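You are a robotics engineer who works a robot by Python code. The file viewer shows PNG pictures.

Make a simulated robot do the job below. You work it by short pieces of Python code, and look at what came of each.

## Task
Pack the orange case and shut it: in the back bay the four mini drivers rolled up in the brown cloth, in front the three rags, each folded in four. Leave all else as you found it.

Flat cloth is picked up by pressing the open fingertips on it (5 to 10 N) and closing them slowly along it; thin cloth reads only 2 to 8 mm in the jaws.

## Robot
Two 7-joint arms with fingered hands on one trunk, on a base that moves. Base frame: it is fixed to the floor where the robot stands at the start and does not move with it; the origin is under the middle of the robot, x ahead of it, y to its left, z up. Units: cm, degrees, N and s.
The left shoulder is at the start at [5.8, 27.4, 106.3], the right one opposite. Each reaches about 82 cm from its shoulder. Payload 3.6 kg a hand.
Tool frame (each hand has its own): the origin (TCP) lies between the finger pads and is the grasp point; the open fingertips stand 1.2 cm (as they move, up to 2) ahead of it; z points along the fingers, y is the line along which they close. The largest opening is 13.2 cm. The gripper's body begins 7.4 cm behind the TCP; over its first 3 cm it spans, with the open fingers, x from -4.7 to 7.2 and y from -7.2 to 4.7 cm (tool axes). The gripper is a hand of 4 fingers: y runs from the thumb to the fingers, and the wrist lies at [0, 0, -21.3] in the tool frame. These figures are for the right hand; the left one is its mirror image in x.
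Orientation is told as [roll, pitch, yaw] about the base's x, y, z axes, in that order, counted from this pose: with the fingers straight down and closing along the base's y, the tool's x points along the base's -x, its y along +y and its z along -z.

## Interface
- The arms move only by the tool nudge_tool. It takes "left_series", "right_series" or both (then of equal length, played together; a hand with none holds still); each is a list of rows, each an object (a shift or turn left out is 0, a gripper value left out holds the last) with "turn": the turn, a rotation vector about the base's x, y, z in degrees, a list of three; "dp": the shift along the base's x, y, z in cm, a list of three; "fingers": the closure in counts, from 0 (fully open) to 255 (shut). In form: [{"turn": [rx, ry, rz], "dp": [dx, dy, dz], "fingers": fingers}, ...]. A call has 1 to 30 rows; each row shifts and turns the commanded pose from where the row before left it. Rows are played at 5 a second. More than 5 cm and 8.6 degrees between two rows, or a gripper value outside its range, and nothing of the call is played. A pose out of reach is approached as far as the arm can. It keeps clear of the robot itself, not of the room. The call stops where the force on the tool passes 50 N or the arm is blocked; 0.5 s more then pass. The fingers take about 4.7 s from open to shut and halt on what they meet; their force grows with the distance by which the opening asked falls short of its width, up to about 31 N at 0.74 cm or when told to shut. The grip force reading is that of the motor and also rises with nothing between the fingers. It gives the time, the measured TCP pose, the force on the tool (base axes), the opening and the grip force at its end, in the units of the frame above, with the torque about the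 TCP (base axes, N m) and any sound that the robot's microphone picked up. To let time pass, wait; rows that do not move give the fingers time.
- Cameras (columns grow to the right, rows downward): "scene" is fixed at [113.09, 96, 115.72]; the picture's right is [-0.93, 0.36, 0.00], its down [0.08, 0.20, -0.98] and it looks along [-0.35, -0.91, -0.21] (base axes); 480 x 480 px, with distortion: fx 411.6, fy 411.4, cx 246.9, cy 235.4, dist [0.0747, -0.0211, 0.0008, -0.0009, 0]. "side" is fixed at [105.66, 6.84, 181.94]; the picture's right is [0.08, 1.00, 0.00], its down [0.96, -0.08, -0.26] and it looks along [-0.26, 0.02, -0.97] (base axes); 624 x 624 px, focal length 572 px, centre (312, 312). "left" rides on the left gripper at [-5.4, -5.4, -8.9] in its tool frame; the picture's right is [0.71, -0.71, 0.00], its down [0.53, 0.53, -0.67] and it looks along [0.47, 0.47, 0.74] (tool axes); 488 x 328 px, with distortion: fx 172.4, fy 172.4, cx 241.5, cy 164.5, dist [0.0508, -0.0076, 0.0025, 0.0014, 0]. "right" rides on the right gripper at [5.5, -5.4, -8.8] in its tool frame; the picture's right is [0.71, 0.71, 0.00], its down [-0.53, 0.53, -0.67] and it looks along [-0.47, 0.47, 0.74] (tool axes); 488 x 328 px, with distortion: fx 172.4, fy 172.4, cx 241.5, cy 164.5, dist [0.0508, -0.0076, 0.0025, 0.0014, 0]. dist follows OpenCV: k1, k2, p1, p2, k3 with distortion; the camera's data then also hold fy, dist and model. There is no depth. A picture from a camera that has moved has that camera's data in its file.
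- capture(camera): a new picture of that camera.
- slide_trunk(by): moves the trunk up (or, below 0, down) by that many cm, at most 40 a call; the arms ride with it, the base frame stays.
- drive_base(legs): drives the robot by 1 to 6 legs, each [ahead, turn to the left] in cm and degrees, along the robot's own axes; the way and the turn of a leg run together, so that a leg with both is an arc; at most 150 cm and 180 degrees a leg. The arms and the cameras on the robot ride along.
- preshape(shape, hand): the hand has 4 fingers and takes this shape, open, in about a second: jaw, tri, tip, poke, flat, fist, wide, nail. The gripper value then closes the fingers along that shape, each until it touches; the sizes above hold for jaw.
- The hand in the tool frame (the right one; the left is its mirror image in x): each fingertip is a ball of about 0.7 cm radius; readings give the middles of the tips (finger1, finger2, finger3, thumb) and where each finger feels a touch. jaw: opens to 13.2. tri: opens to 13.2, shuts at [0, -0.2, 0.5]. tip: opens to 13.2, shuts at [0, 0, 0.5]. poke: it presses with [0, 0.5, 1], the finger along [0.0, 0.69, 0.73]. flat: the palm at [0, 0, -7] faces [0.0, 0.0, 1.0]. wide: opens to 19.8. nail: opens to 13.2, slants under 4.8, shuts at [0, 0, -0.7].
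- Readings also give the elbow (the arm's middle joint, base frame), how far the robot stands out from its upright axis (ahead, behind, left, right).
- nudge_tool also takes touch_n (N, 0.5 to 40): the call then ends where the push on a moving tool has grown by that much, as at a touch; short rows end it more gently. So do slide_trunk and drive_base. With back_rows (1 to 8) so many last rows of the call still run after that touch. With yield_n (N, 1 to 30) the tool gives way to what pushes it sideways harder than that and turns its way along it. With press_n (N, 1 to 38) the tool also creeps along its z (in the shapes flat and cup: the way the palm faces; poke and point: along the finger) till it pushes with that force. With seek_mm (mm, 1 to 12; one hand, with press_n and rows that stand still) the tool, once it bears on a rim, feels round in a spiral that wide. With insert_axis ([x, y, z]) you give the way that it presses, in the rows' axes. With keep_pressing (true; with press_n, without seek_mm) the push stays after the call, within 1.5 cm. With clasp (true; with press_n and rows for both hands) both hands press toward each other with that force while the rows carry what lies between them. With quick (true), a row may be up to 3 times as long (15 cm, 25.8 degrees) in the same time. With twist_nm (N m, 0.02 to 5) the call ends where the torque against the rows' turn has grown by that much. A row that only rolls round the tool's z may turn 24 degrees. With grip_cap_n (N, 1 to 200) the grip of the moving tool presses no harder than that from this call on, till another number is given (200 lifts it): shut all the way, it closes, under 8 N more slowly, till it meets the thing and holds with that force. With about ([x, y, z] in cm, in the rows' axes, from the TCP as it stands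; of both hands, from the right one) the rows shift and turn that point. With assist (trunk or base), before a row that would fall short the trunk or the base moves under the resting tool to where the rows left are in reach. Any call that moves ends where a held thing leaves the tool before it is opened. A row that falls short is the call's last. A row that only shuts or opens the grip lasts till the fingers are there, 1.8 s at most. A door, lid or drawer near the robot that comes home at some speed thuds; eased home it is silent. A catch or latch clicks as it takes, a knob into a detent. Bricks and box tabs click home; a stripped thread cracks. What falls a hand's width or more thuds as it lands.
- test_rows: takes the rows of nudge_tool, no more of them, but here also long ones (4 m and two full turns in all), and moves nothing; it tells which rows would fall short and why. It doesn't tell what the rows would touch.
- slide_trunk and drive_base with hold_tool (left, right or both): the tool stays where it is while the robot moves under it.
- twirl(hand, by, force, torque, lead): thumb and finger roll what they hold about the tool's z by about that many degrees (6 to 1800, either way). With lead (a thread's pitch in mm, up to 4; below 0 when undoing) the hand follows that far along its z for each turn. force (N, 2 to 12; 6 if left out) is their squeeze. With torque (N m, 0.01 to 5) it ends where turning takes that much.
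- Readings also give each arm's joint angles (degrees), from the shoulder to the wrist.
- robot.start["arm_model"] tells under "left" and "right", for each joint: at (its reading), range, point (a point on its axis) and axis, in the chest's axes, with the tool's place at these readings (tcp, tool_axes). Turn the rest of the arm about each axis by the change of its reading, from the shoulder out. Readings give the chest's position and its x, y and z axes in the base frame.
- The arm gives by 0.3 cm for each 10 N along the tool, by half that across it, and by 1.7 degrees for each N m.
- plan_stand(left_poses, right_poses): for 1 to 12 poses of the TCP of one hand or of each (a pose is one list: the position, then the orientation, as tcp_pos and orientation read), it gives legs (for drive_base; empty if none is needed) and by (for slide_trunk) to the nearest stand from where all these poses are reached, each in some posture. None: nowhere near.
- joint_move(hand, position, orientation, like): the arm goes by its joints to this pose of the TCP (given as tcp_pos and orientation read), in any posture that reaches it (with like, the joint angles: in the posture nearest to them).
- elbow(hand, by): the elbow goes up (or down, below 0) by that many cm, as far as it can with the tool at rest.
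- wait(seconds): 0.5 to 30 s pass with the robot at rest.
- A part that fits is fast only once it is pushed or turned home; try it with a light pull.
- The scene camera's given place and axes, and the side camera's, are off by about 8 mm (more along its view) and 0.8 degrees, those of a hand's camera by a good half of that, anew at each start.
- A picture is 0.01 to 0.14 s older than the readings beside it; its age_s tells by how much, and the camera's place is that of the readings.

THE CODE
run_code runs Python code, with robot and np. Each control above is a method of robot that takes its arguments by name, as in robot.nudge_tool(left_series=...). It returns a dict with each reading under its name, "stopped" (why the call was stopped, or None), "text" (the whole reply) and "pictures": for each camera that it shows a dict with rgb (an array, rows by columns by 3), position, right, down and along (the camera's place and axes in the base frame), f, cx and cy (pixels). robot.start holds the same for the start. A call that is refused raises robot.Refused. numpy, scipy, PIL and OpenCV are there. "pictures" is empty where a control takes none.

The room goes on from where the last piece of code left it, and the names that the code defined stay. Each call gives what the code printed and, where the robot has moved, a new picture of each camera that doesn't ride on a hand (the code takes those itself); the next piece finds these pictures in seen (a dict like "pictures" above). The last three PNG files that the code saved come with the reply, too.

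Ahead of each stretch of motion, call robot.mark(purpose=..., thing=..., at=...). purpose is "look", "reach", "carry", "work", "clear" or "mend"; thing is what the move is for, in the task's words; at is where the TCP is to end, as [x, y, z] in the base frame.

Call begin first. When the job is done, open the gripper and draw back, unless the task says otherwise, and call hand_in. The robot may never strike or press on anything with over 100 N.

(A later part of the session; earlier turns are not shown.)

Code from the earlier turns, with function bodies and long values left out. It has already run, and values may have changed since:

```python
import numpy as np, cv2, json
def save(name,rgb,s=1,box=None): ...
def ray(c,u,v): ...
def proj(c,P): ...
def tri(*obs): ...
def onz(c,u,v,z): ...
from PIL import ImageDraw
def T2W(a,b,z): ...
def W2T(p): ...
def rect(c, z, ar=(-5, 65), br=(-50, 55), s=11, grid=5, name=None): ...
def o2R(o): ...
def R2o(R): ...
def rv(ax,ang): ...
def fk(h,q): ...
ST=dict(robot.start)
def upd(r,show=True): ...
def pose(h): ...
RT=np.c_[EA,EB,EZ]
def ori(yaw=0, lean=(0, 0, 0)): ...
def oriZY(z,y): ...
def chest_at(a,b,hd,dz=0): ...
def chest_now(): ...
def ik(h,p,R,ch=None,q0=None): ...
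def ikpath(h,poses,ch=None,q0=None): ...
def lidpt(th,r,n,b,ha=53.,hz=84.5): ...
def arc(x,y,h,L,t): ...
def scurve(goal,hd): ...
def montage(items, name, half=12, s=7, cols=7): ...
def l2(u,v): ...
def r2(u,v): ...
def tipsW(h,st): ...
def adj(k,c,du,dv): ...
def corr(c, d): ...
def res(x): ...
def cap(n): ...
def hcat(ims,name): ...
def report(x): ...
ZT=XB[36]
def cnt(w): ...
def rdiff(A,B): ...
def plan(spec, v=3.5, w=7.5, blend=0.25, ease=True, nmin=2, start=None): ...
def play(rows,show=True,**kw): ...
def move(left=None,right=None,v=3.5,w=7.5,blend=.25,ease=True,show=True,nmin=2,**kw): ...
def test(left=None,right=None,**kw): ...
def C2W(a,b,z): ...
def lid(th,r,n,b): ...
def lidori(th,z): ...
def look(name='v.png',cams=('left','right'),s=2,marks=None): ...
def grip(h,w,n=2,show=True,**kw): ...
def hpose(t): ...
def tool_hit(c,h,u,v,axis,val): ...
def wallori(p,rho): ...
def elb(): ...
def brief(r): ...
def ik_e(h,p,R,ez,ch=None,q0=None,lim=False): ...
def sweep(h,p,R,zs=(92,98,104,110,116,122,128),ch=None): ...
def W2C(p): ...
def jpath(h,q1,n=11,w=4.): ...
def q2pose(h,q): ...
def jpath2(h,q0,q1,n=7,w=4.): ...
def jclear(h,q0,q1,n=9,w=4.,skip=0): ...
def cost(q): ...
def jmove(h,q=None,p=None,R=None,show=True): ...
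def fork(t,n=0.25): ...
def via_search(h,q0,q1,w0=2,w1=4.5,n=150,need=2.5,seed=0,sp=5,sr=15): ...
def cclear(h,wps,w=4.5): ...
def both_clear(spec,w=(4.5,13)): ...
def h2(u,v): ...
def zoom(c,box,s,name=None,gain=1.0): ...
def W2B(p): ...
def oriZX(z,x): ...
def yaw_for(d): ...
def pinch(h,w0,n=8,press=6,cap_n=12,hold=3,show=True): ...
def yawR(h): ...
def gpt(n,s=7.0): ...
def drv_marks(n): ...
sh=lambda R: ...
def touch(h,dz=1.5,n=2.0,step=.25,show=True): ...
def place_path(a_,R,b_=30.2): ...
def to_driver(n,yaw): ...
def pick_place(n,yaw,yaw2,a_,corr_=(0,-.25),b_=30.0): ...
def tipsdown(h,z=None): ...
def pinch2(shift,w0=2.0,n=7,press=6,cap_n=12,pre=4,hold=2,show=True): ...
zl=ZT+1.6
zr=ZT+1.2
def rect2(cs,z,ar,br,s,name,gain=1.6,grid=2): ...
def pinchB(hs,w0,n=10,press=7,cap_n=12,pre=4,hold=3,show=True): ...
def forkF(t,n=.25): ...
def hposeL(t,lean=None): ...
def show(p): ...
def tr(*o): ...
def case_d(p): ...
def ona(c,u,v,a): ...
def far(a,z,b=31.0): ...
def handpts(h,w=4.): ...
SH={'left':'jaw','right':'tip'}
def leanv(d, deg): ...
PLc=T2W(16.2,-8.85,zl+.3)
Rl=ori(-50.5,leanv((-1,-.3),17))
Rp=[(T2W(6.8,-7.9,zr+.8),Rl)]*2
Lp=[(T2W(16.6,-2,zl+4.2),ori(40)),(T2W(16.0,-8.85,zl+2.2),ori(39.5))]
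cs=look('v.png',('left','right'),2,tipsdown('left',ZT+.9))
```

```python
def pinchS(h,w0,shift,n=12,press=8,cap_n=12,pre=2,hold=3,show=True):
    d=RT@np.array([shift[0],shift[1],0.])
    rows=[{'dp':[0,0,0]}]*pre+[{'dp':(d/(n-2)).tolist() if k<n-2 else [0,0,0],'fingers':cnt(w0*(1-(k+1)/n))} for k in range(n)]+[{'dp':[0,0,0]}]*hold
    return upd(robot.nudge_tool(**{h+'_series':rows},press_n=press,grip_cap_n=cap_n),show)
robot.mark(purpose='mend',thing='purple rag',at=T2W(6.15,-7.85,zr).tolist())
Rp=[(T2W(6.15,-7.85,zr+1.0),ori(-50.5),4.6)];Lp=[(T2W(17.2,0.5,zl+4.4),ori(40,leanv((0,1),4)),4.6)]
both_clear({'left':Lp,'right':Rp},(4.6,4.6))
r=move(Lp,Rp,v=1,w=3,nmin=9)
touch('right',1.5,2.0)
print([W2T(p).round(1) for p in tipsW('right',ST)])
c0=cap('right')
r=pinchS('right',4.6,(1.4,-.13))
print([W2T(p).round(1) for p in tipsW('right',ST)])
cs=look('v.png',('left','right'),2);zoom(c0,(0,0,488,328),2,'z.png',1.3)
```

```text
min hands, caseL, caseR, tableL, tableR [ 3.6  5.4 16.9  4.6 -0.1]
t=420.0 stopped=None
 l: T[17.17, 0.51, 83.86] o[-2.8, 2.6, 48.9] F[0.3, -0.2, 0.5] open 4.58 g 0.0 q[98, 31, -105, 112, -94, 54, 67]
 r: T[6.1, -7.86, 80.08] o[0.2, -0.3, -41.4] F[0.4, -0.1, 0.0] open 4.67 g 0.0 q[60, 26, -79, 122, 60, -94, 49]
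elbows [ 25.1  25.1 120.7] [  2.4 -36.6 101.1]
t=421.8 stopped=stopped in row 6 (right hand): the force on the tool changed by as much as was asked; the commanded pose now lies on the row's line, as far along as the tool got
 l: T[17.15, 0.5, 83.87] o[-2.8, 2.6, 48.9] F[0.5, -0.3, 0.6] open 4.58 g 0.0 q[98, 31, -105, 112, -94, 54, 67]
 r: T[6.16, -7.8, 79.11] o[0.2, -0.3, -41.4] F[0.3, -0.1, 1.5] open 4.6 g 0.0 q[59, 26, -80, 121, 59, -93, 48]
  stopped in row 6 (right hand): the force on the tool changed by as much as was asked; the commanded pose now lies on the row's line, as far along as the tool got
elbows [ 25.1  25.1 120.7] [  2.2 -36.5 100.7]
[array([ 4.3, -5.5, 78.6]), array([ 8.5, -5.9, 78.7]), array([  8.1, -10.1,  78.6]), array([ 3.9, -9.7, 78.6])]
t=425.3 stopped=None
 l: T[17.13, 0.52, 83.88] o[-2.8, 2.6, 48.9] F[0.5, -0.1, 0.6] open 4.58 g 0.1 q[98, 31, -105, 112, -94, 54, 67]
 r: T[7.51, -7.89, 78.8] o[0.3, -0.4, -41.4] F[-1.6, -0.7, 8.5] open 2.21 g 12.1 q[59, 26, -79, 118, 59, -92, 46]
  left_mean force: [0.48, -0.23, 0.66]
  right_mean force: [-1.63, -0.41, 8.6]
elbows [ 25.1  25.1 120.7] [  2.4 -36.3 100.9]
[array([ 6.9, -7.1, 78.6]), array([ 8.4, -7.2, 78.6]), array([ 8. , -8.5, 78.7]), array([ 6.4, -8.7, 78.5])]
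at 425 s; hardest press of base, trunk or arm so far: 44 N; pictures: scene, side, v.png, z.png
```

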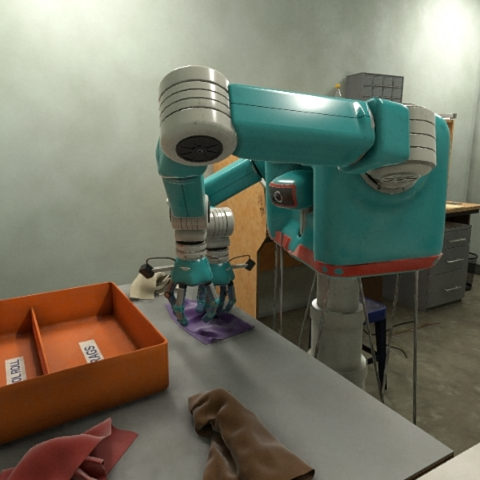

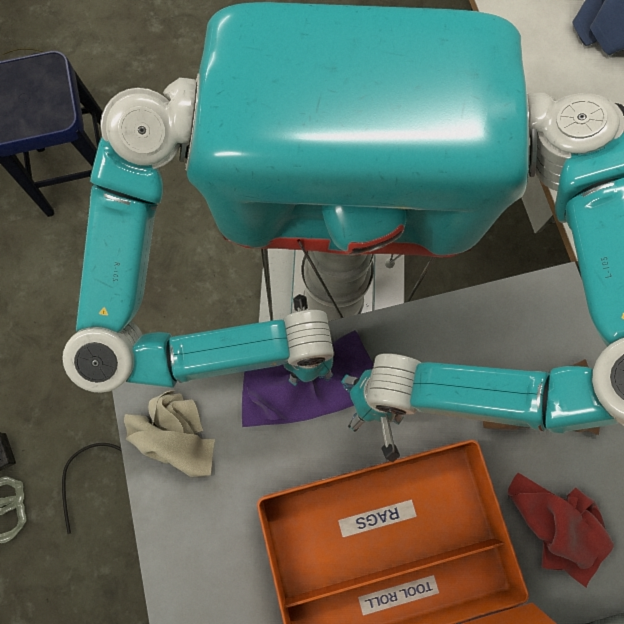

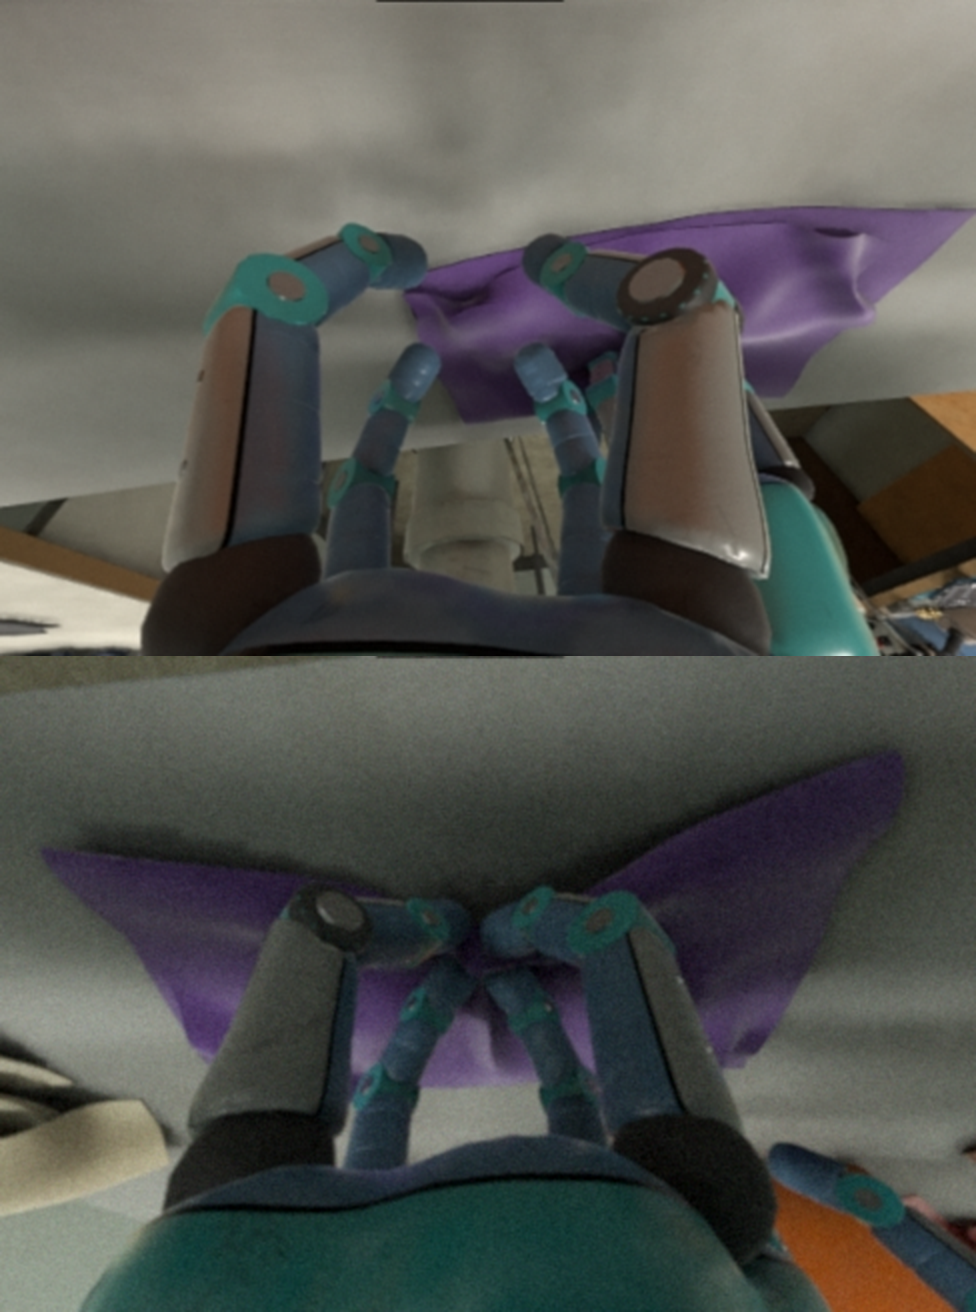

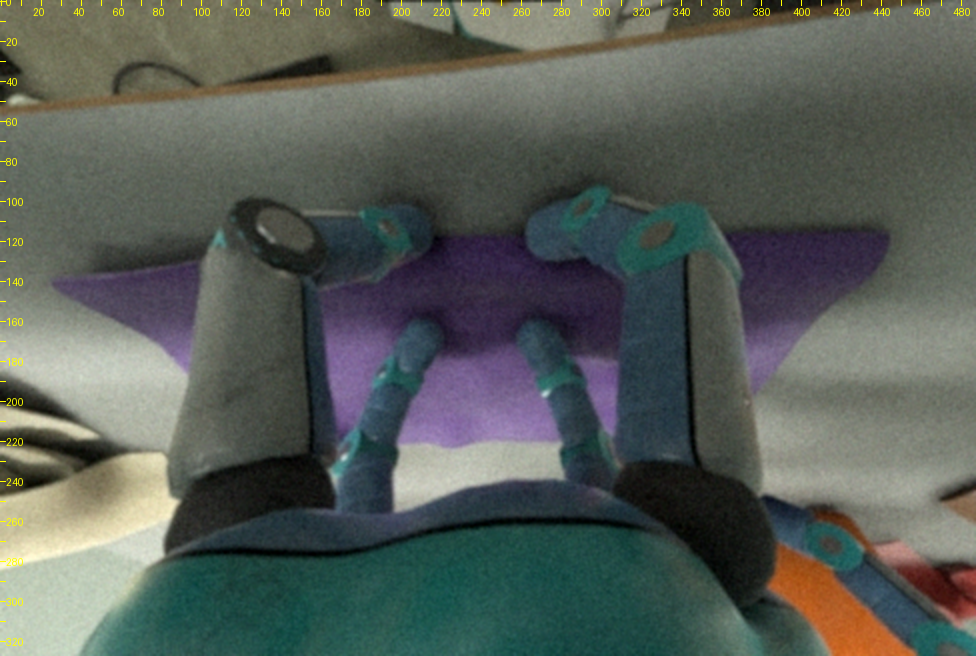

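```python
rect2([cs['left']],ZT+.9,(8,22),(-24,6),32,'r0.png',1.6,1)
print([W2T(onz(cs['left'],u,v,ZT+.8)).round(1) for u,v in[(201,146),(214,134),(300,114),(360,105),(420,103),(486,105)]])
sd=cap('side');print([W2T(onz(sd,u,v,ZT+.3)).round(1) for u,v in[(242,426),(300,421),(355,405)]])
```

```text
[array([15.3,  4.1, 78.7]), array([16.4,  2.6, 78.7]), array([17.4, -5.1, 78.7]), array([ 17.5, -10.1,  78.7]), array([ 17. , -15.1,  78.7]), array([ 16. , -20.9,  78.7])]
[array([ 15.3, -21.7,  78.2]), array([ 16.9, -11.6,  78.2]), array([16.5, -1.3, 78.2])]
at 425 s; hardest press of base, trunk or arm so far: 44 N; pictures: r0.png
```

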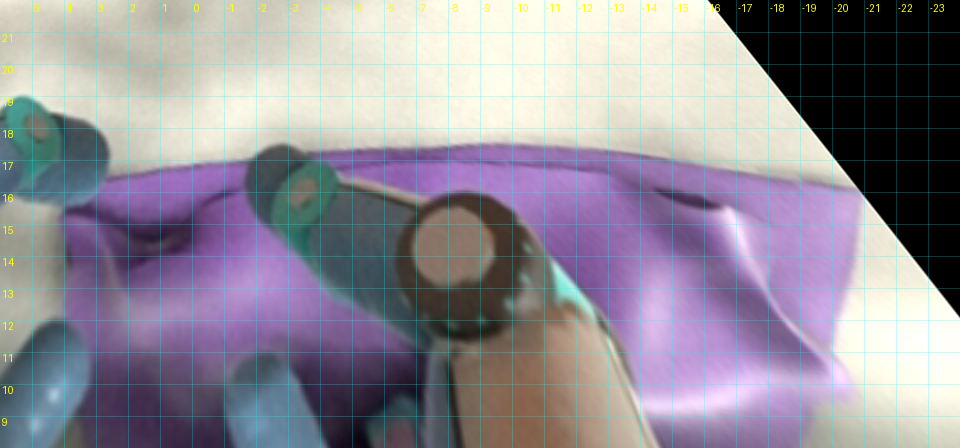

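```python
Rl=ori(-50.5,leanv((-1,-.45),31));PRh=T2W(7.4,-7.9,zr+1.0)
Rp=[(PRh,Rl)]*3;Lp=[(T2W(17.0,-2,zl+4.0),ori(43),3.6),(T2W(15.7,-8.5,zl+1.8),ori(44)),(T2W(14.6,-8.5,zl),ori(44))]
t=test(Lp,Rp);both_clear({'left':Lp,'right':Rp},(2.1,1))
if 'every row' in t['text']:
    robot.mark(purpose='reach',thing='purple rag',at=Lp[-1][0].tolist())
    r=move(Lp[:2],Rp[:2],v=1.6,w=6)
    cs=look('v.png',('left','right'),2,tipsdown('left',ZT+.9))
    rect2([cs['left']],ZT+.8,(9,23),(-18,0),50,'r.png',1.6,1)
    print([W2T(p).round(1) for p in tipsW('left',ST)])
```

```text
9 rows: every row is in reach
left fingertips at the last pose, as now bent (base frame): [[96.5, 10.7, 79.0], [92.4, 10.2, 78.9], [93.0, 6.0, 78.9], [97.2, 6.6, 79.0]]
right fingertips at the last pose, as now bent (base frame): [[87.0, 8.5, 79.5], [88.4, 8.6, 80.1], [88.4, 7.2, 79.8], [87.0, 6.9, 78.8]]
min hands, caseL, caseR, tableL, tableR [ 1.9  3.8 15.7  0.4 -0.2]
t=428.0 stopped=None
 l: T[15.62, -8.55, 81.23] o[0.2, 0.0, 53.1] F[0.5, 0.0, 0.8] open 3.61 g 0.2 q[96, 12, -102, 90, -87, 61, 66]
 r: T[7.43, -8.01, 79.84] o[29.7, -7.5, -43.2] F[0.2, -0.1, -0.1] open 2.07 g 12.0 q[50, 36, -86, 136, 20, -82, 54]
elbows [ 22.2  15.9 116.7] [ -3.4 -41.4  98.4]
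[array([17.4, -6.8, 80.8]), array([13.9, -6.8, 80.7]), array([ 13.9, -10.3,  80.7]), array([ 17.4, -10.4,  80.8])]
at 428 s; hardest press of base, trunk or arm so far: 44 N; pictures: scene, side, v.png, r.png
```

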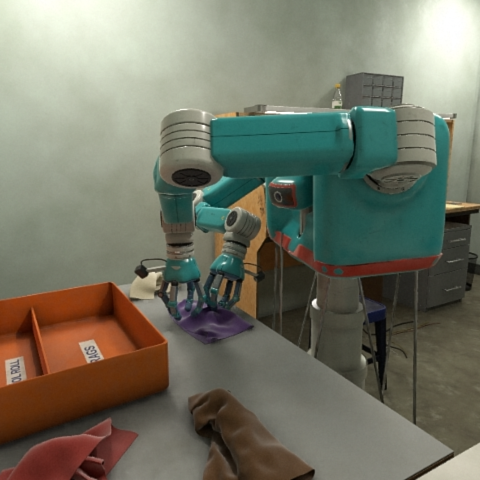

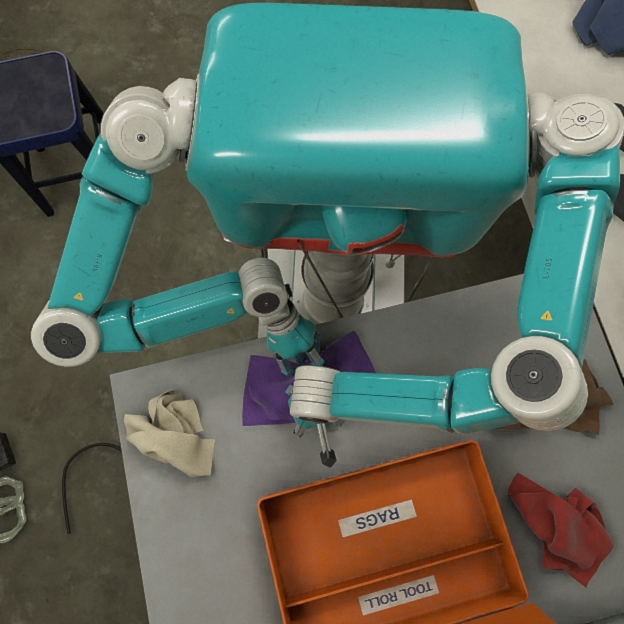

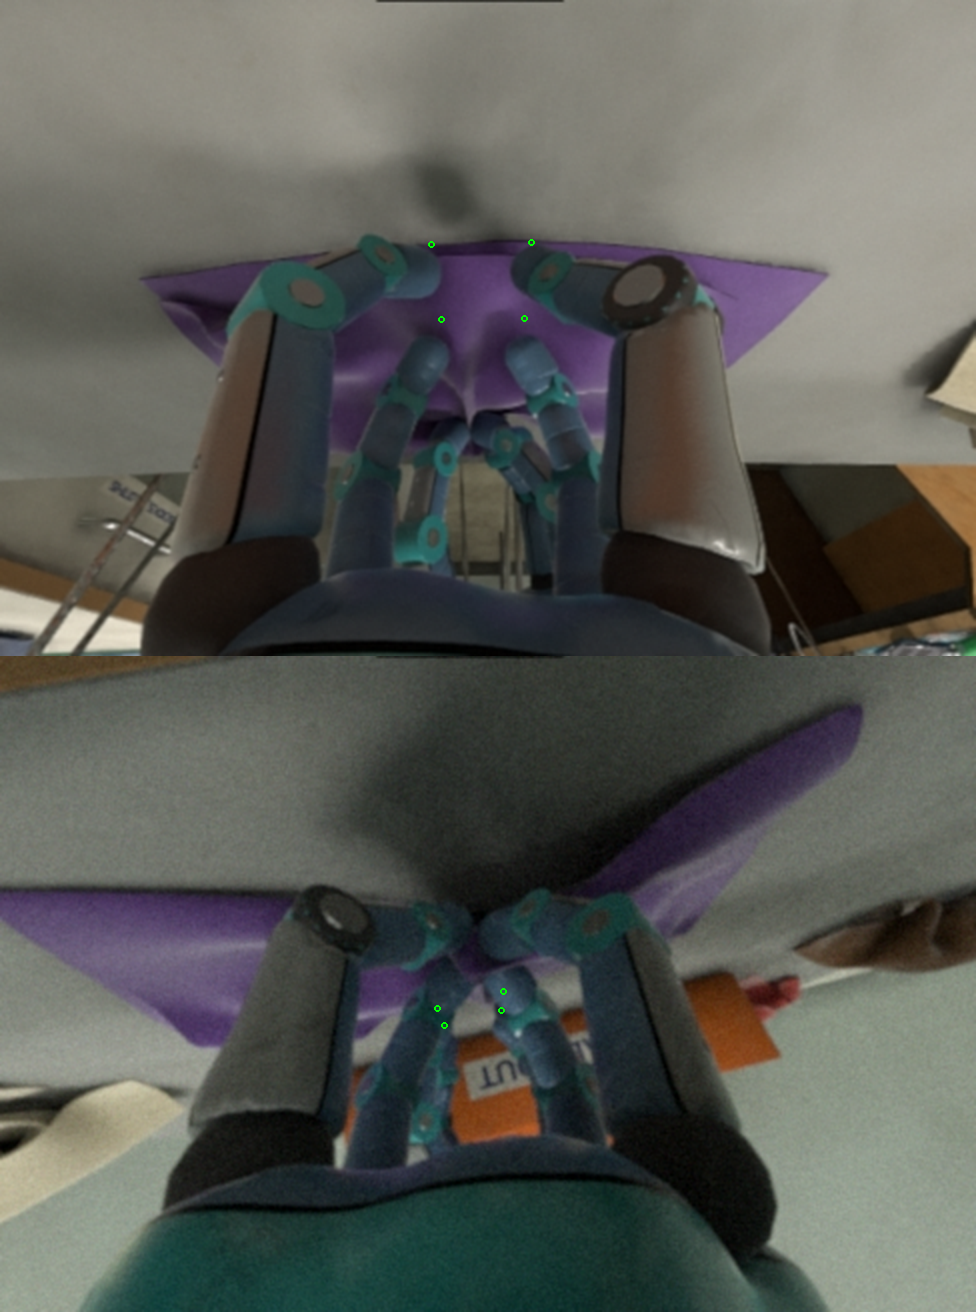

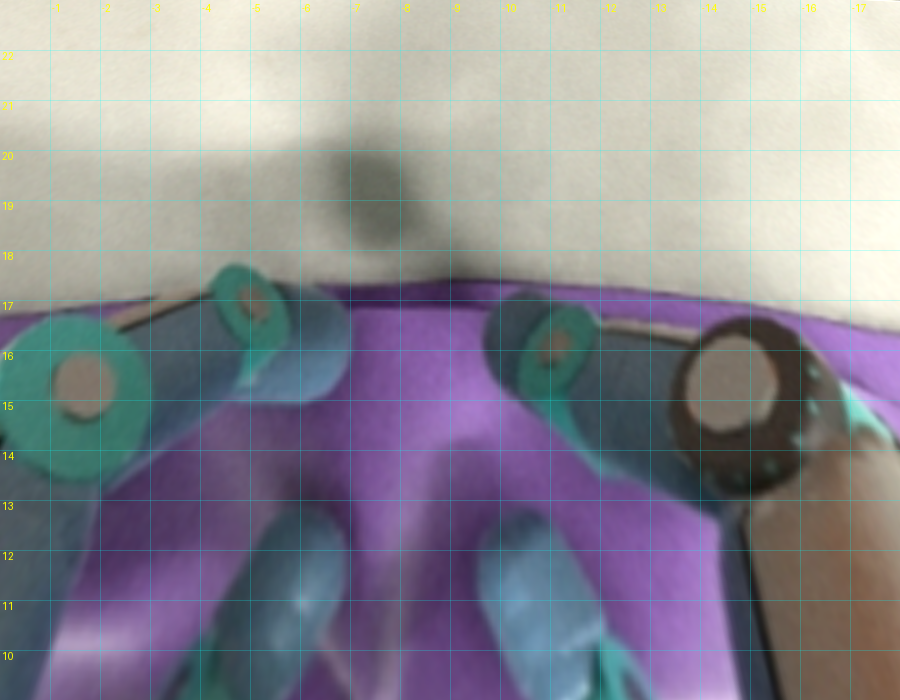

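```python
c=look('v.png',('left','right'),2)
s=cap('side');zoom(s,(120,60,520,460),2.4,'s.png',1.3)
sc=cap('scene');zoom(sc,(60,150,400,400),3,'sc.png',1.3)
for h in('left','right'):
    print(h,W2T(pose(h)[0]).round(2),ST[h+'_opening'] if h+'_opening' in ST else None,[W2T(p).round(2).tolist() for p in tipsW(h,ST)])
print([k for k in ST])
```

```text
left [15.62 -8.55 81.23] 3.61 [[17.37, -6.82, 80.75], [13.88, -6.8, 80.66], [13.87, -10.28, 80.73], [17.37, -10.35, 80.76]]
right [ 7.43 -8.01 79.84] 2.07 [[6.93, -7.13, 79.53], [8.25, -7.39, 80.25], [8.0, -8.61, 79.84], [6.87, -8.64, 78.97]]
['stopped', 'text', 'time', 'left_tcp_pos', 'left_orientation', 'left_force', 'left_wrist_torque', 'left_opening', 'left_grasp_force', 'left_shape', 'left_fingertips', 'left_joint angles', 'left_elbow', 'right_tcp_pos', 'right_orientation', 'right_force', 'right_wrist_torque', 'right_opening', 'right_grasp_force', 'right_shape', 'right_fingertips', 'right_joint angles', 'right_elbow', 'trunk travel left (down, up)', 'robot x, y, heading', 'stands out', 'chest position', 'chest axes', 'pictures', 'arm_model', "left joints allow a turn about the tool's z of", "right joints allow a turn about the tool's z of", 'left_mean force', 'right_mean force', 'right_touch', 'the left forearm leant on something, up to 66 N', 'hardest press of base, trunk or arm so far', 'stops so far', 'stopped in row 7 (left hand)', 'left hand out of reach, approached as far as the arm can', 'stopped in row 8 (left hand)', 'left_still pressing with', 'left_touch', 'stopped in row 6 (left hand)', 'stopped in row 3 (left hand)', 'stopped in row 5 (right hand)', 'stopped in row 12 (left hand)', 'stopped in row 5 (left hand)', 'stopped in row 4 (right hand)', 'stopped in row 4 (left hand)', 'stopped in row 6 (right hand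)']
at 428 s; hardest press of base, trunk or arm so far: 44 N; pictures: v.png, s.png, sc.png
```

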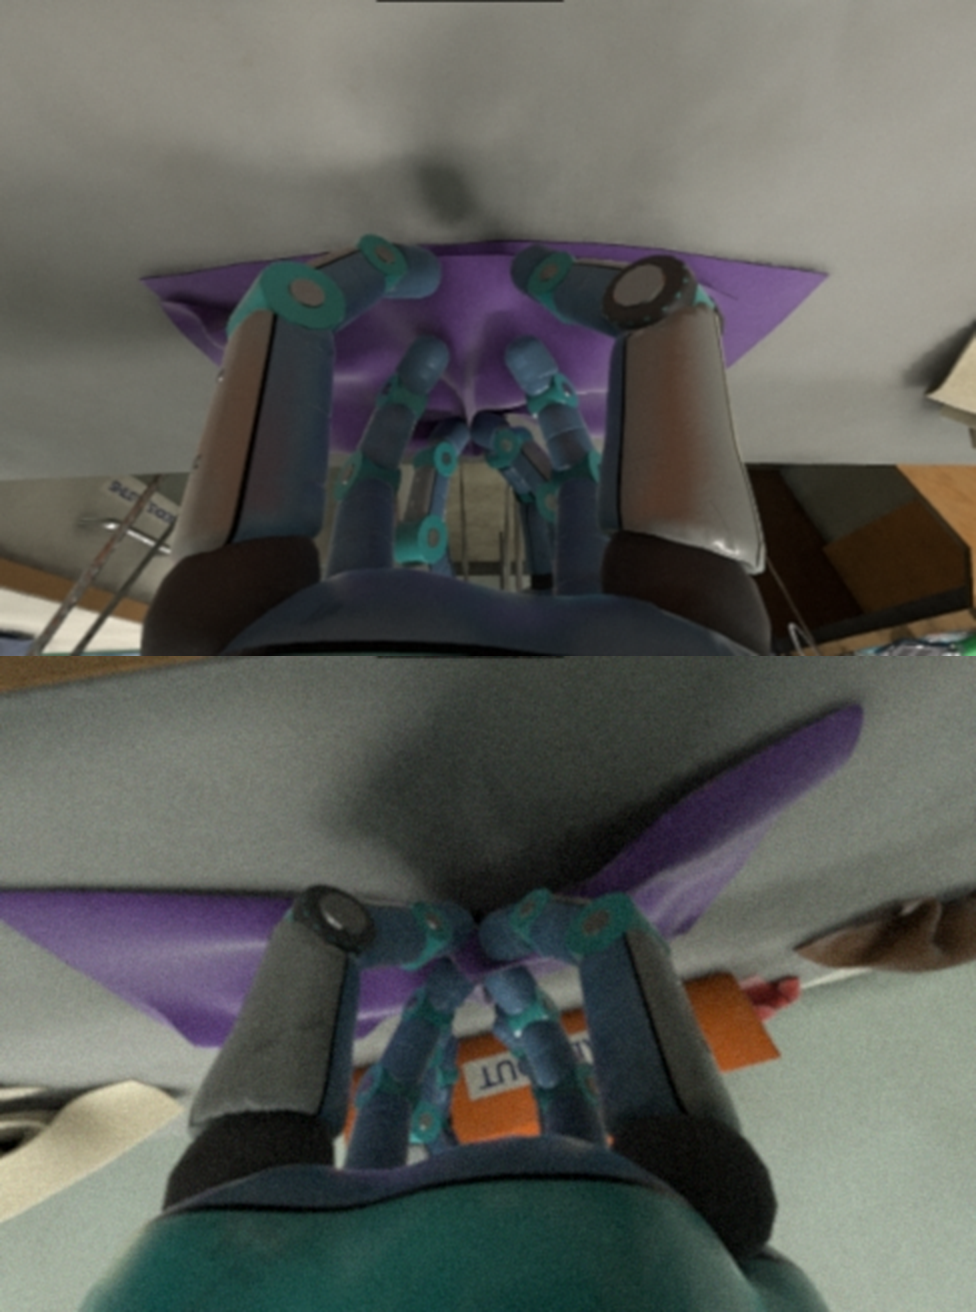

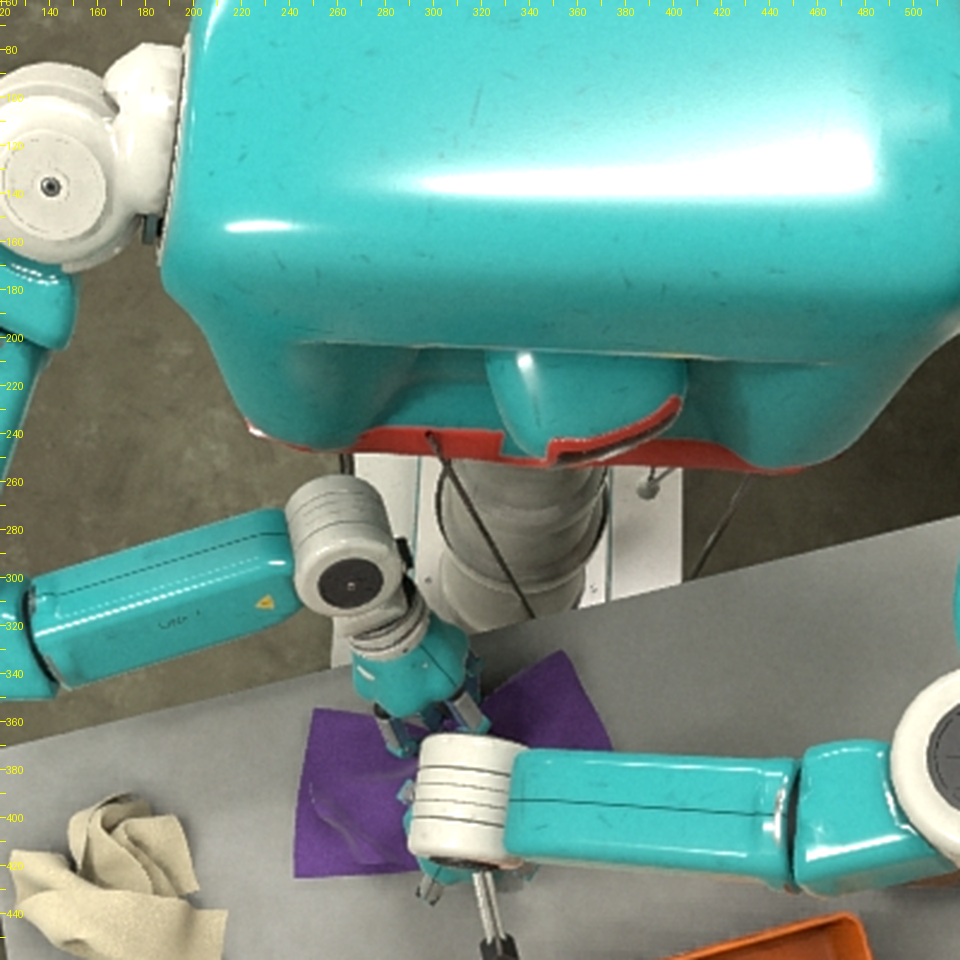

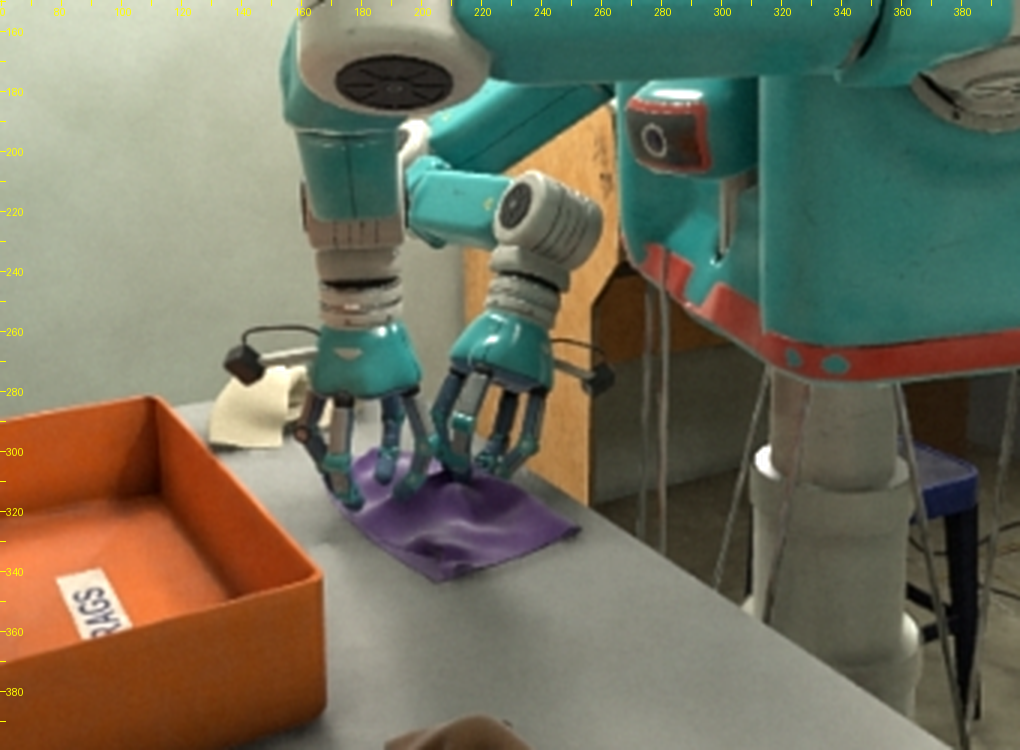

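```python
robot.mark(purpose='reach',thing='purple rag',at=T2W(14.6,-8.5,zl).tolist())
r=touch('left',2.25,2)
print(W2T(pose('left')[0]).round(2))
r=pinchS('left',3.6,(-1.0,0))
print(W2T(pose('left')[0]).round(2))
c=look('v.png',('left','right'),2)
sc=cap('scene');zoom(sc,(130,250,290,370),6,'sc.png',1.3)
```

```text
t=430.2 stopped=stopped in row 8 (left hand): the force on the tool changed by as much as was asked; the commanded pose now lies on the row's line, as far along as the tool got
 l: T[15.72, -8.48, 79.65] o[0.1, 0.1, 53.2] F[0.5, -0.3, 1.9] open 3.61 g 0.0 q[94, 11, -103, 88, -88, 60, 65]
 r: T[7.42, -7.99, 79.84] o[29.7, -7.5, -43.2] F[0.3, 0.0, -0.1] open 2.07 g 12.0 q[50, 36, -86, 136, 20, -82, 54]
  stopped in row 8 (left hand): the force on the tool changed by as much as was asked; the commanded pose now lies on the row's line, as far along as the tool got
elbows [ 22.   15.7 115.6] [ -3.4 -41.4  98.4]
[15.72 -8.48 79.65]
t=433.7 stopped=None
 l: T[14.84, -8.65, 79.48] o[-0.2, -0.1, 53.2] F[1.6, 0.0, 9.2] open 1.86 g 11.9 q[94, 10, -103, 89, -89, 59, 68]
 r: T[7.41, -7.99, 79.85] o[29.7, -7.6, -43.2] F[0.3, -0.1, 0.1] open 2.05 g 11.9 q[50, 36, -86, 136, 20, -82, 54]
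  left_mean force: [1.89, 0.05, 8.53]
  right_mean force: [0.25, -0.09, 0.1]
elbows [ 21.8  15.4 115.5] [ -3.4 -41.4  98.4]
[14.84 -8.65 79.48]
at 434 s; hardest press of base, trunk or arm so far: 44 N; pictures: scene, side, v.png, sc.png
```

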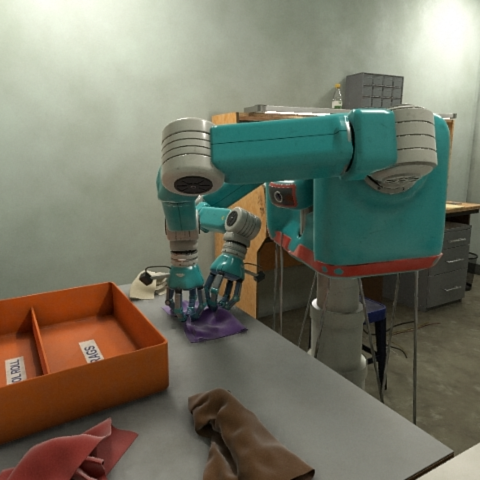

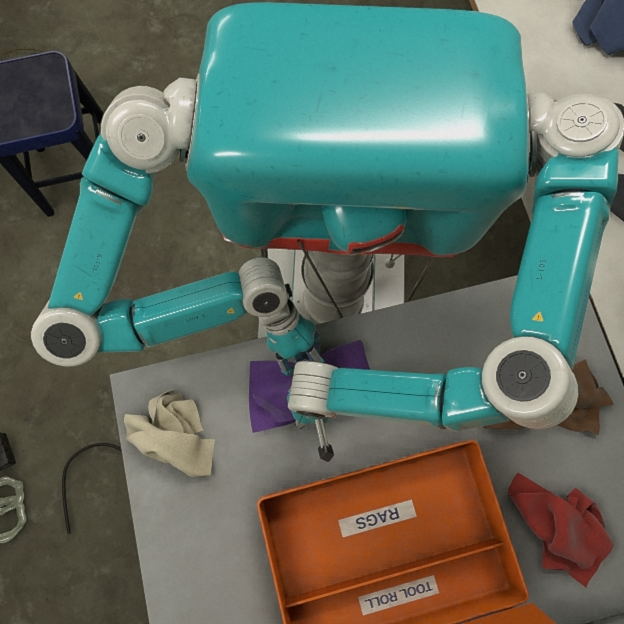

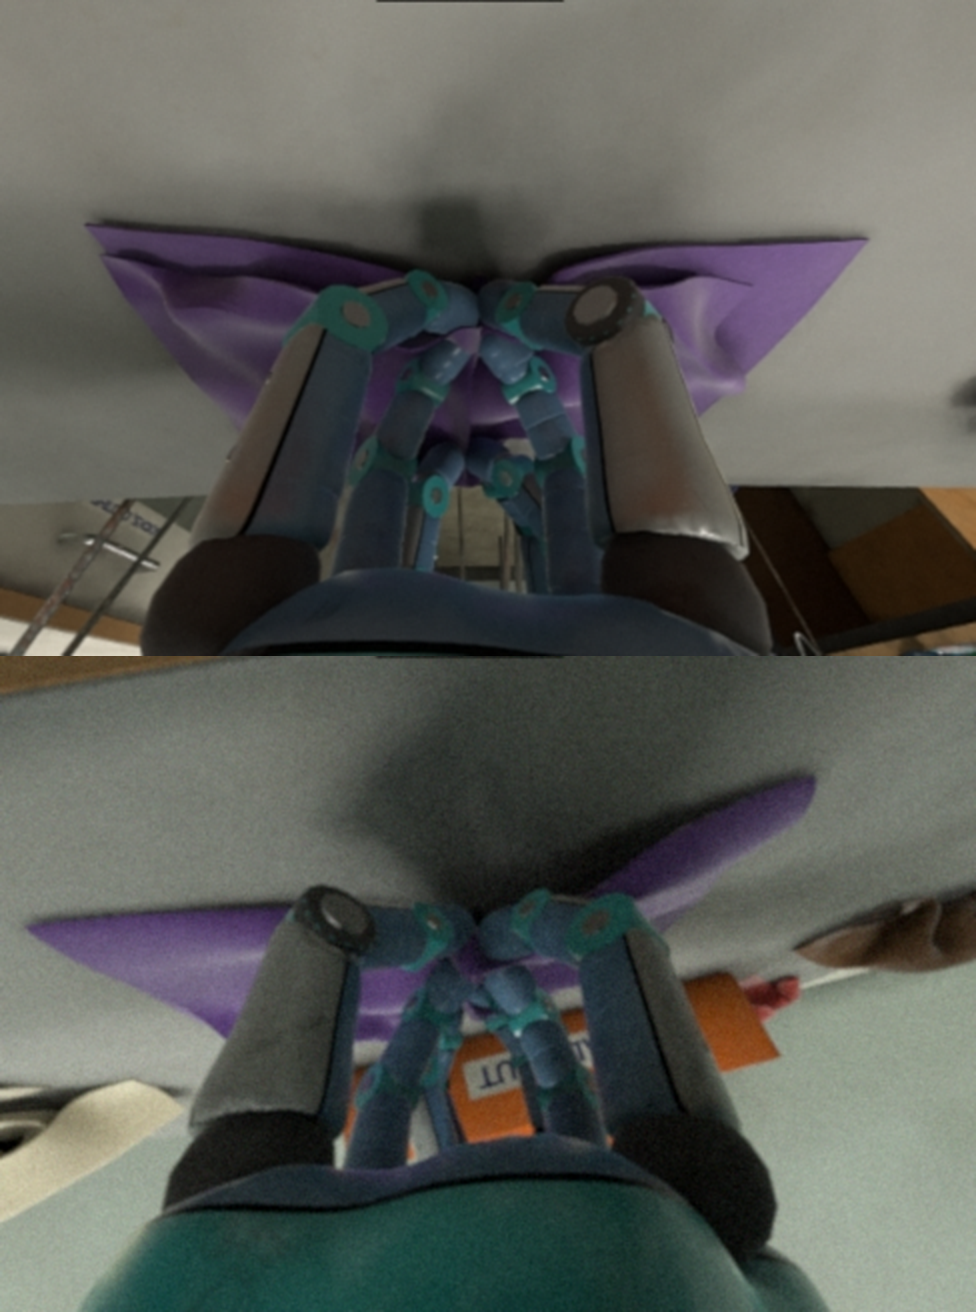

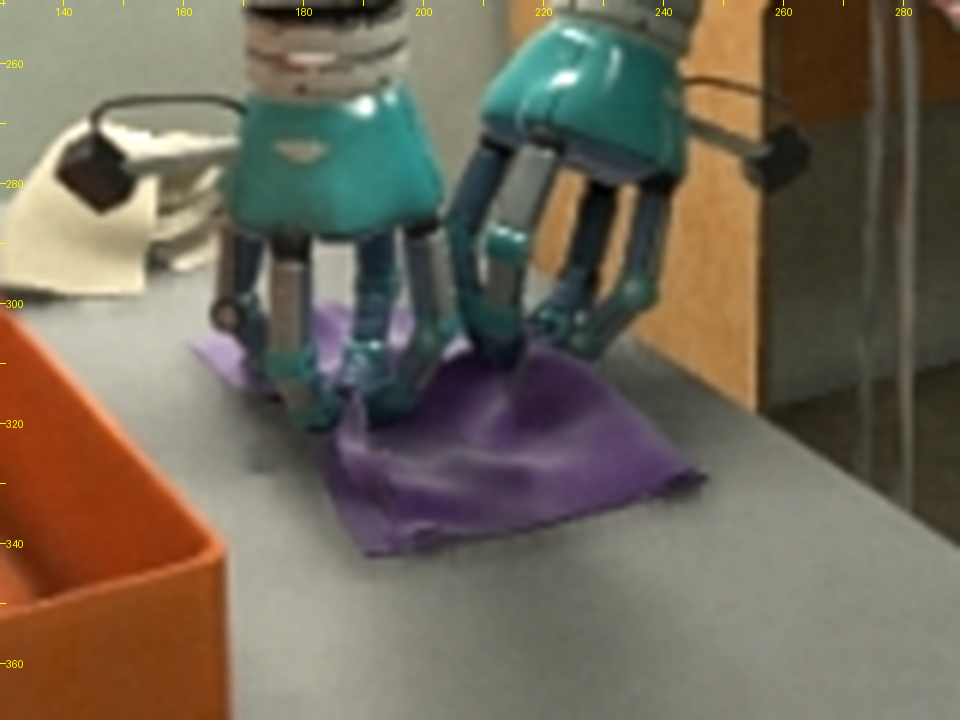

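```python
def handpts(h,w=4.):
    sx=1 if h=='right' else -1
    y=w/2+.7;k=3.4+w*0.17
    P=[(0,y,.5,.7),(0,-y,.5,.7),(0,k,-3.2,1),(0,-k,-3.2,1)]
    if SH[h]=='tip': P+=[(9.3,0,-.4,.7),(-9.3,0,-.4,.7),(6.3,0,-3.7,1),(-6.3,0,-3.7,1)]
    else: P+=[(y,0,.5,.7),(-y,0,.5,.7),(k,0,-3.2,1),(-k,0,-3.2,1)]
    return np.array(P+[(0,0,-9,4.6),(sx*6.0,-5.9,-9.7,1.9),(sx*4.3,-4.3,-10.8,.8),(0,0,-15,4.3),(0,0,-21.3,5.5)])
L1=[(T2W(14.9,-8.65,zl+3),ori(44,leanv((1,0),2))),(T2W(18.2,-8.0,zl+15),ori(45,leanv((1,0),10)))]
R1=[(T2W(7.45,-8.0,79.85+2.3),ori(-50,leanv((-1,-.45),28))),(T2W(10.7,-8.0,zl+14.6),ori(-45,leanv((-1,-.3),16)))]
both_clear({'left':L1,'right':R1},(1.9,2.0));test(L1,R1)
# check that the hand model matches the scene picture
sc=cap('scene');I=zoom(sc,(130,230,290,350),6,None,1.3);d=ImageDraw.Draw(I)
for h in('left','right'):
    p,R=pose(h)
    for q in handpts(h,2):
        P=p+R@q[:3];u,v=proj(sc,P)[0];rr=q[3]*sc['f']/((P-sc['position'])@sc['along'])*6
        x,y=(u+.5-130)*6,(v+.5-230)*6;d.ellipse([x-rr,y-rr,x+rr,y+rr],outline=(255,255,0))
I.save('sc.png')
```

```text
min hands, caseL, caseR, tableL, tableR [ 1.8  3.5 16.2  1.1  0.6]
7 rows: every row is in reach
left fingertips at the last pose, as now bent (base frame): [[98.5, 10.2, 93.9], [97.3, 10.1, 94.1], [97.5, 8.8, 94.1], [98.9, 9.0, 93.8]]
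right fingertips at the last pose, as now bent (base frame): [[90.1, 8.9, 93.8], [91.6, 9.2, 94.1], [91.6, 7.8, 94.0], [90.3, 7.4, 93.4]]
at 434 s; hardest press of base, trunk or arm so far: 44 N; pictures: scene, side, sc.png
```

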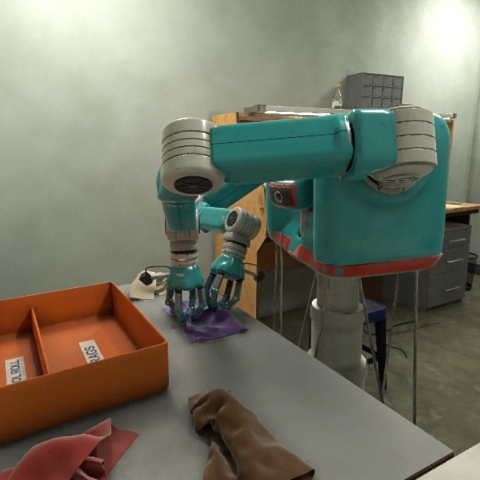

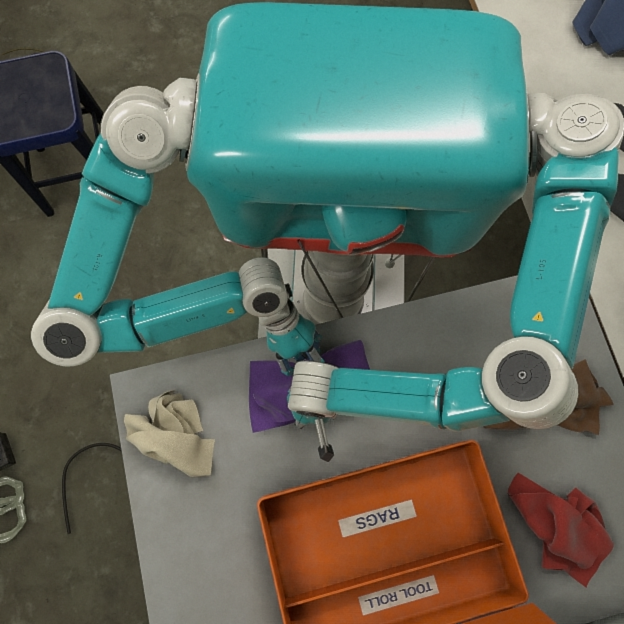

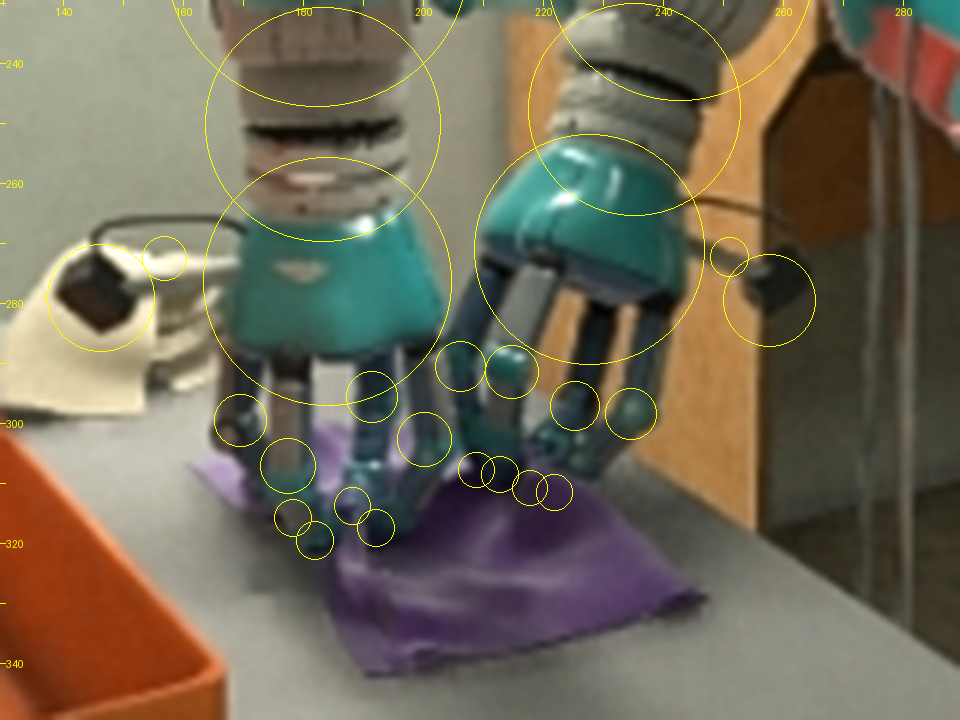

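```python
robot.mark(purpose='work',thing='purple rag',at=L1[-1][0].tolist())
r=move(L1,R1,v=2.2,w=5)
c=look('v.png',('left','right'),2)
sc=cap('scene');zoom(sc,(110,200,270,350),6,'sc.png',1.4)
```

```text
t=436.2 stopped=None
 l: T[18.04, -7.93, 94.15] o[7.3, 6.8, 54.4] F[0.2, 0.1, 0.7] open 1.59 g 11.7 q[101, 22, -89, 88, -68, 74, 52]
 r: T[10.75, -8.02, 94.08] o[14.1, -7.4, -36.8] F[0.5, -0.2, -0.1] open 1.61 g 12.5 q[72, 32, -64, 133, 67, -98, 48]
elbows [ 23.6  20.  122. ] [  5.1 -38.1 109.2]
at 437 s; hardest press of base, trunk or arm so far: 44 N; pictures: scene, side, v.png, sc.png
```

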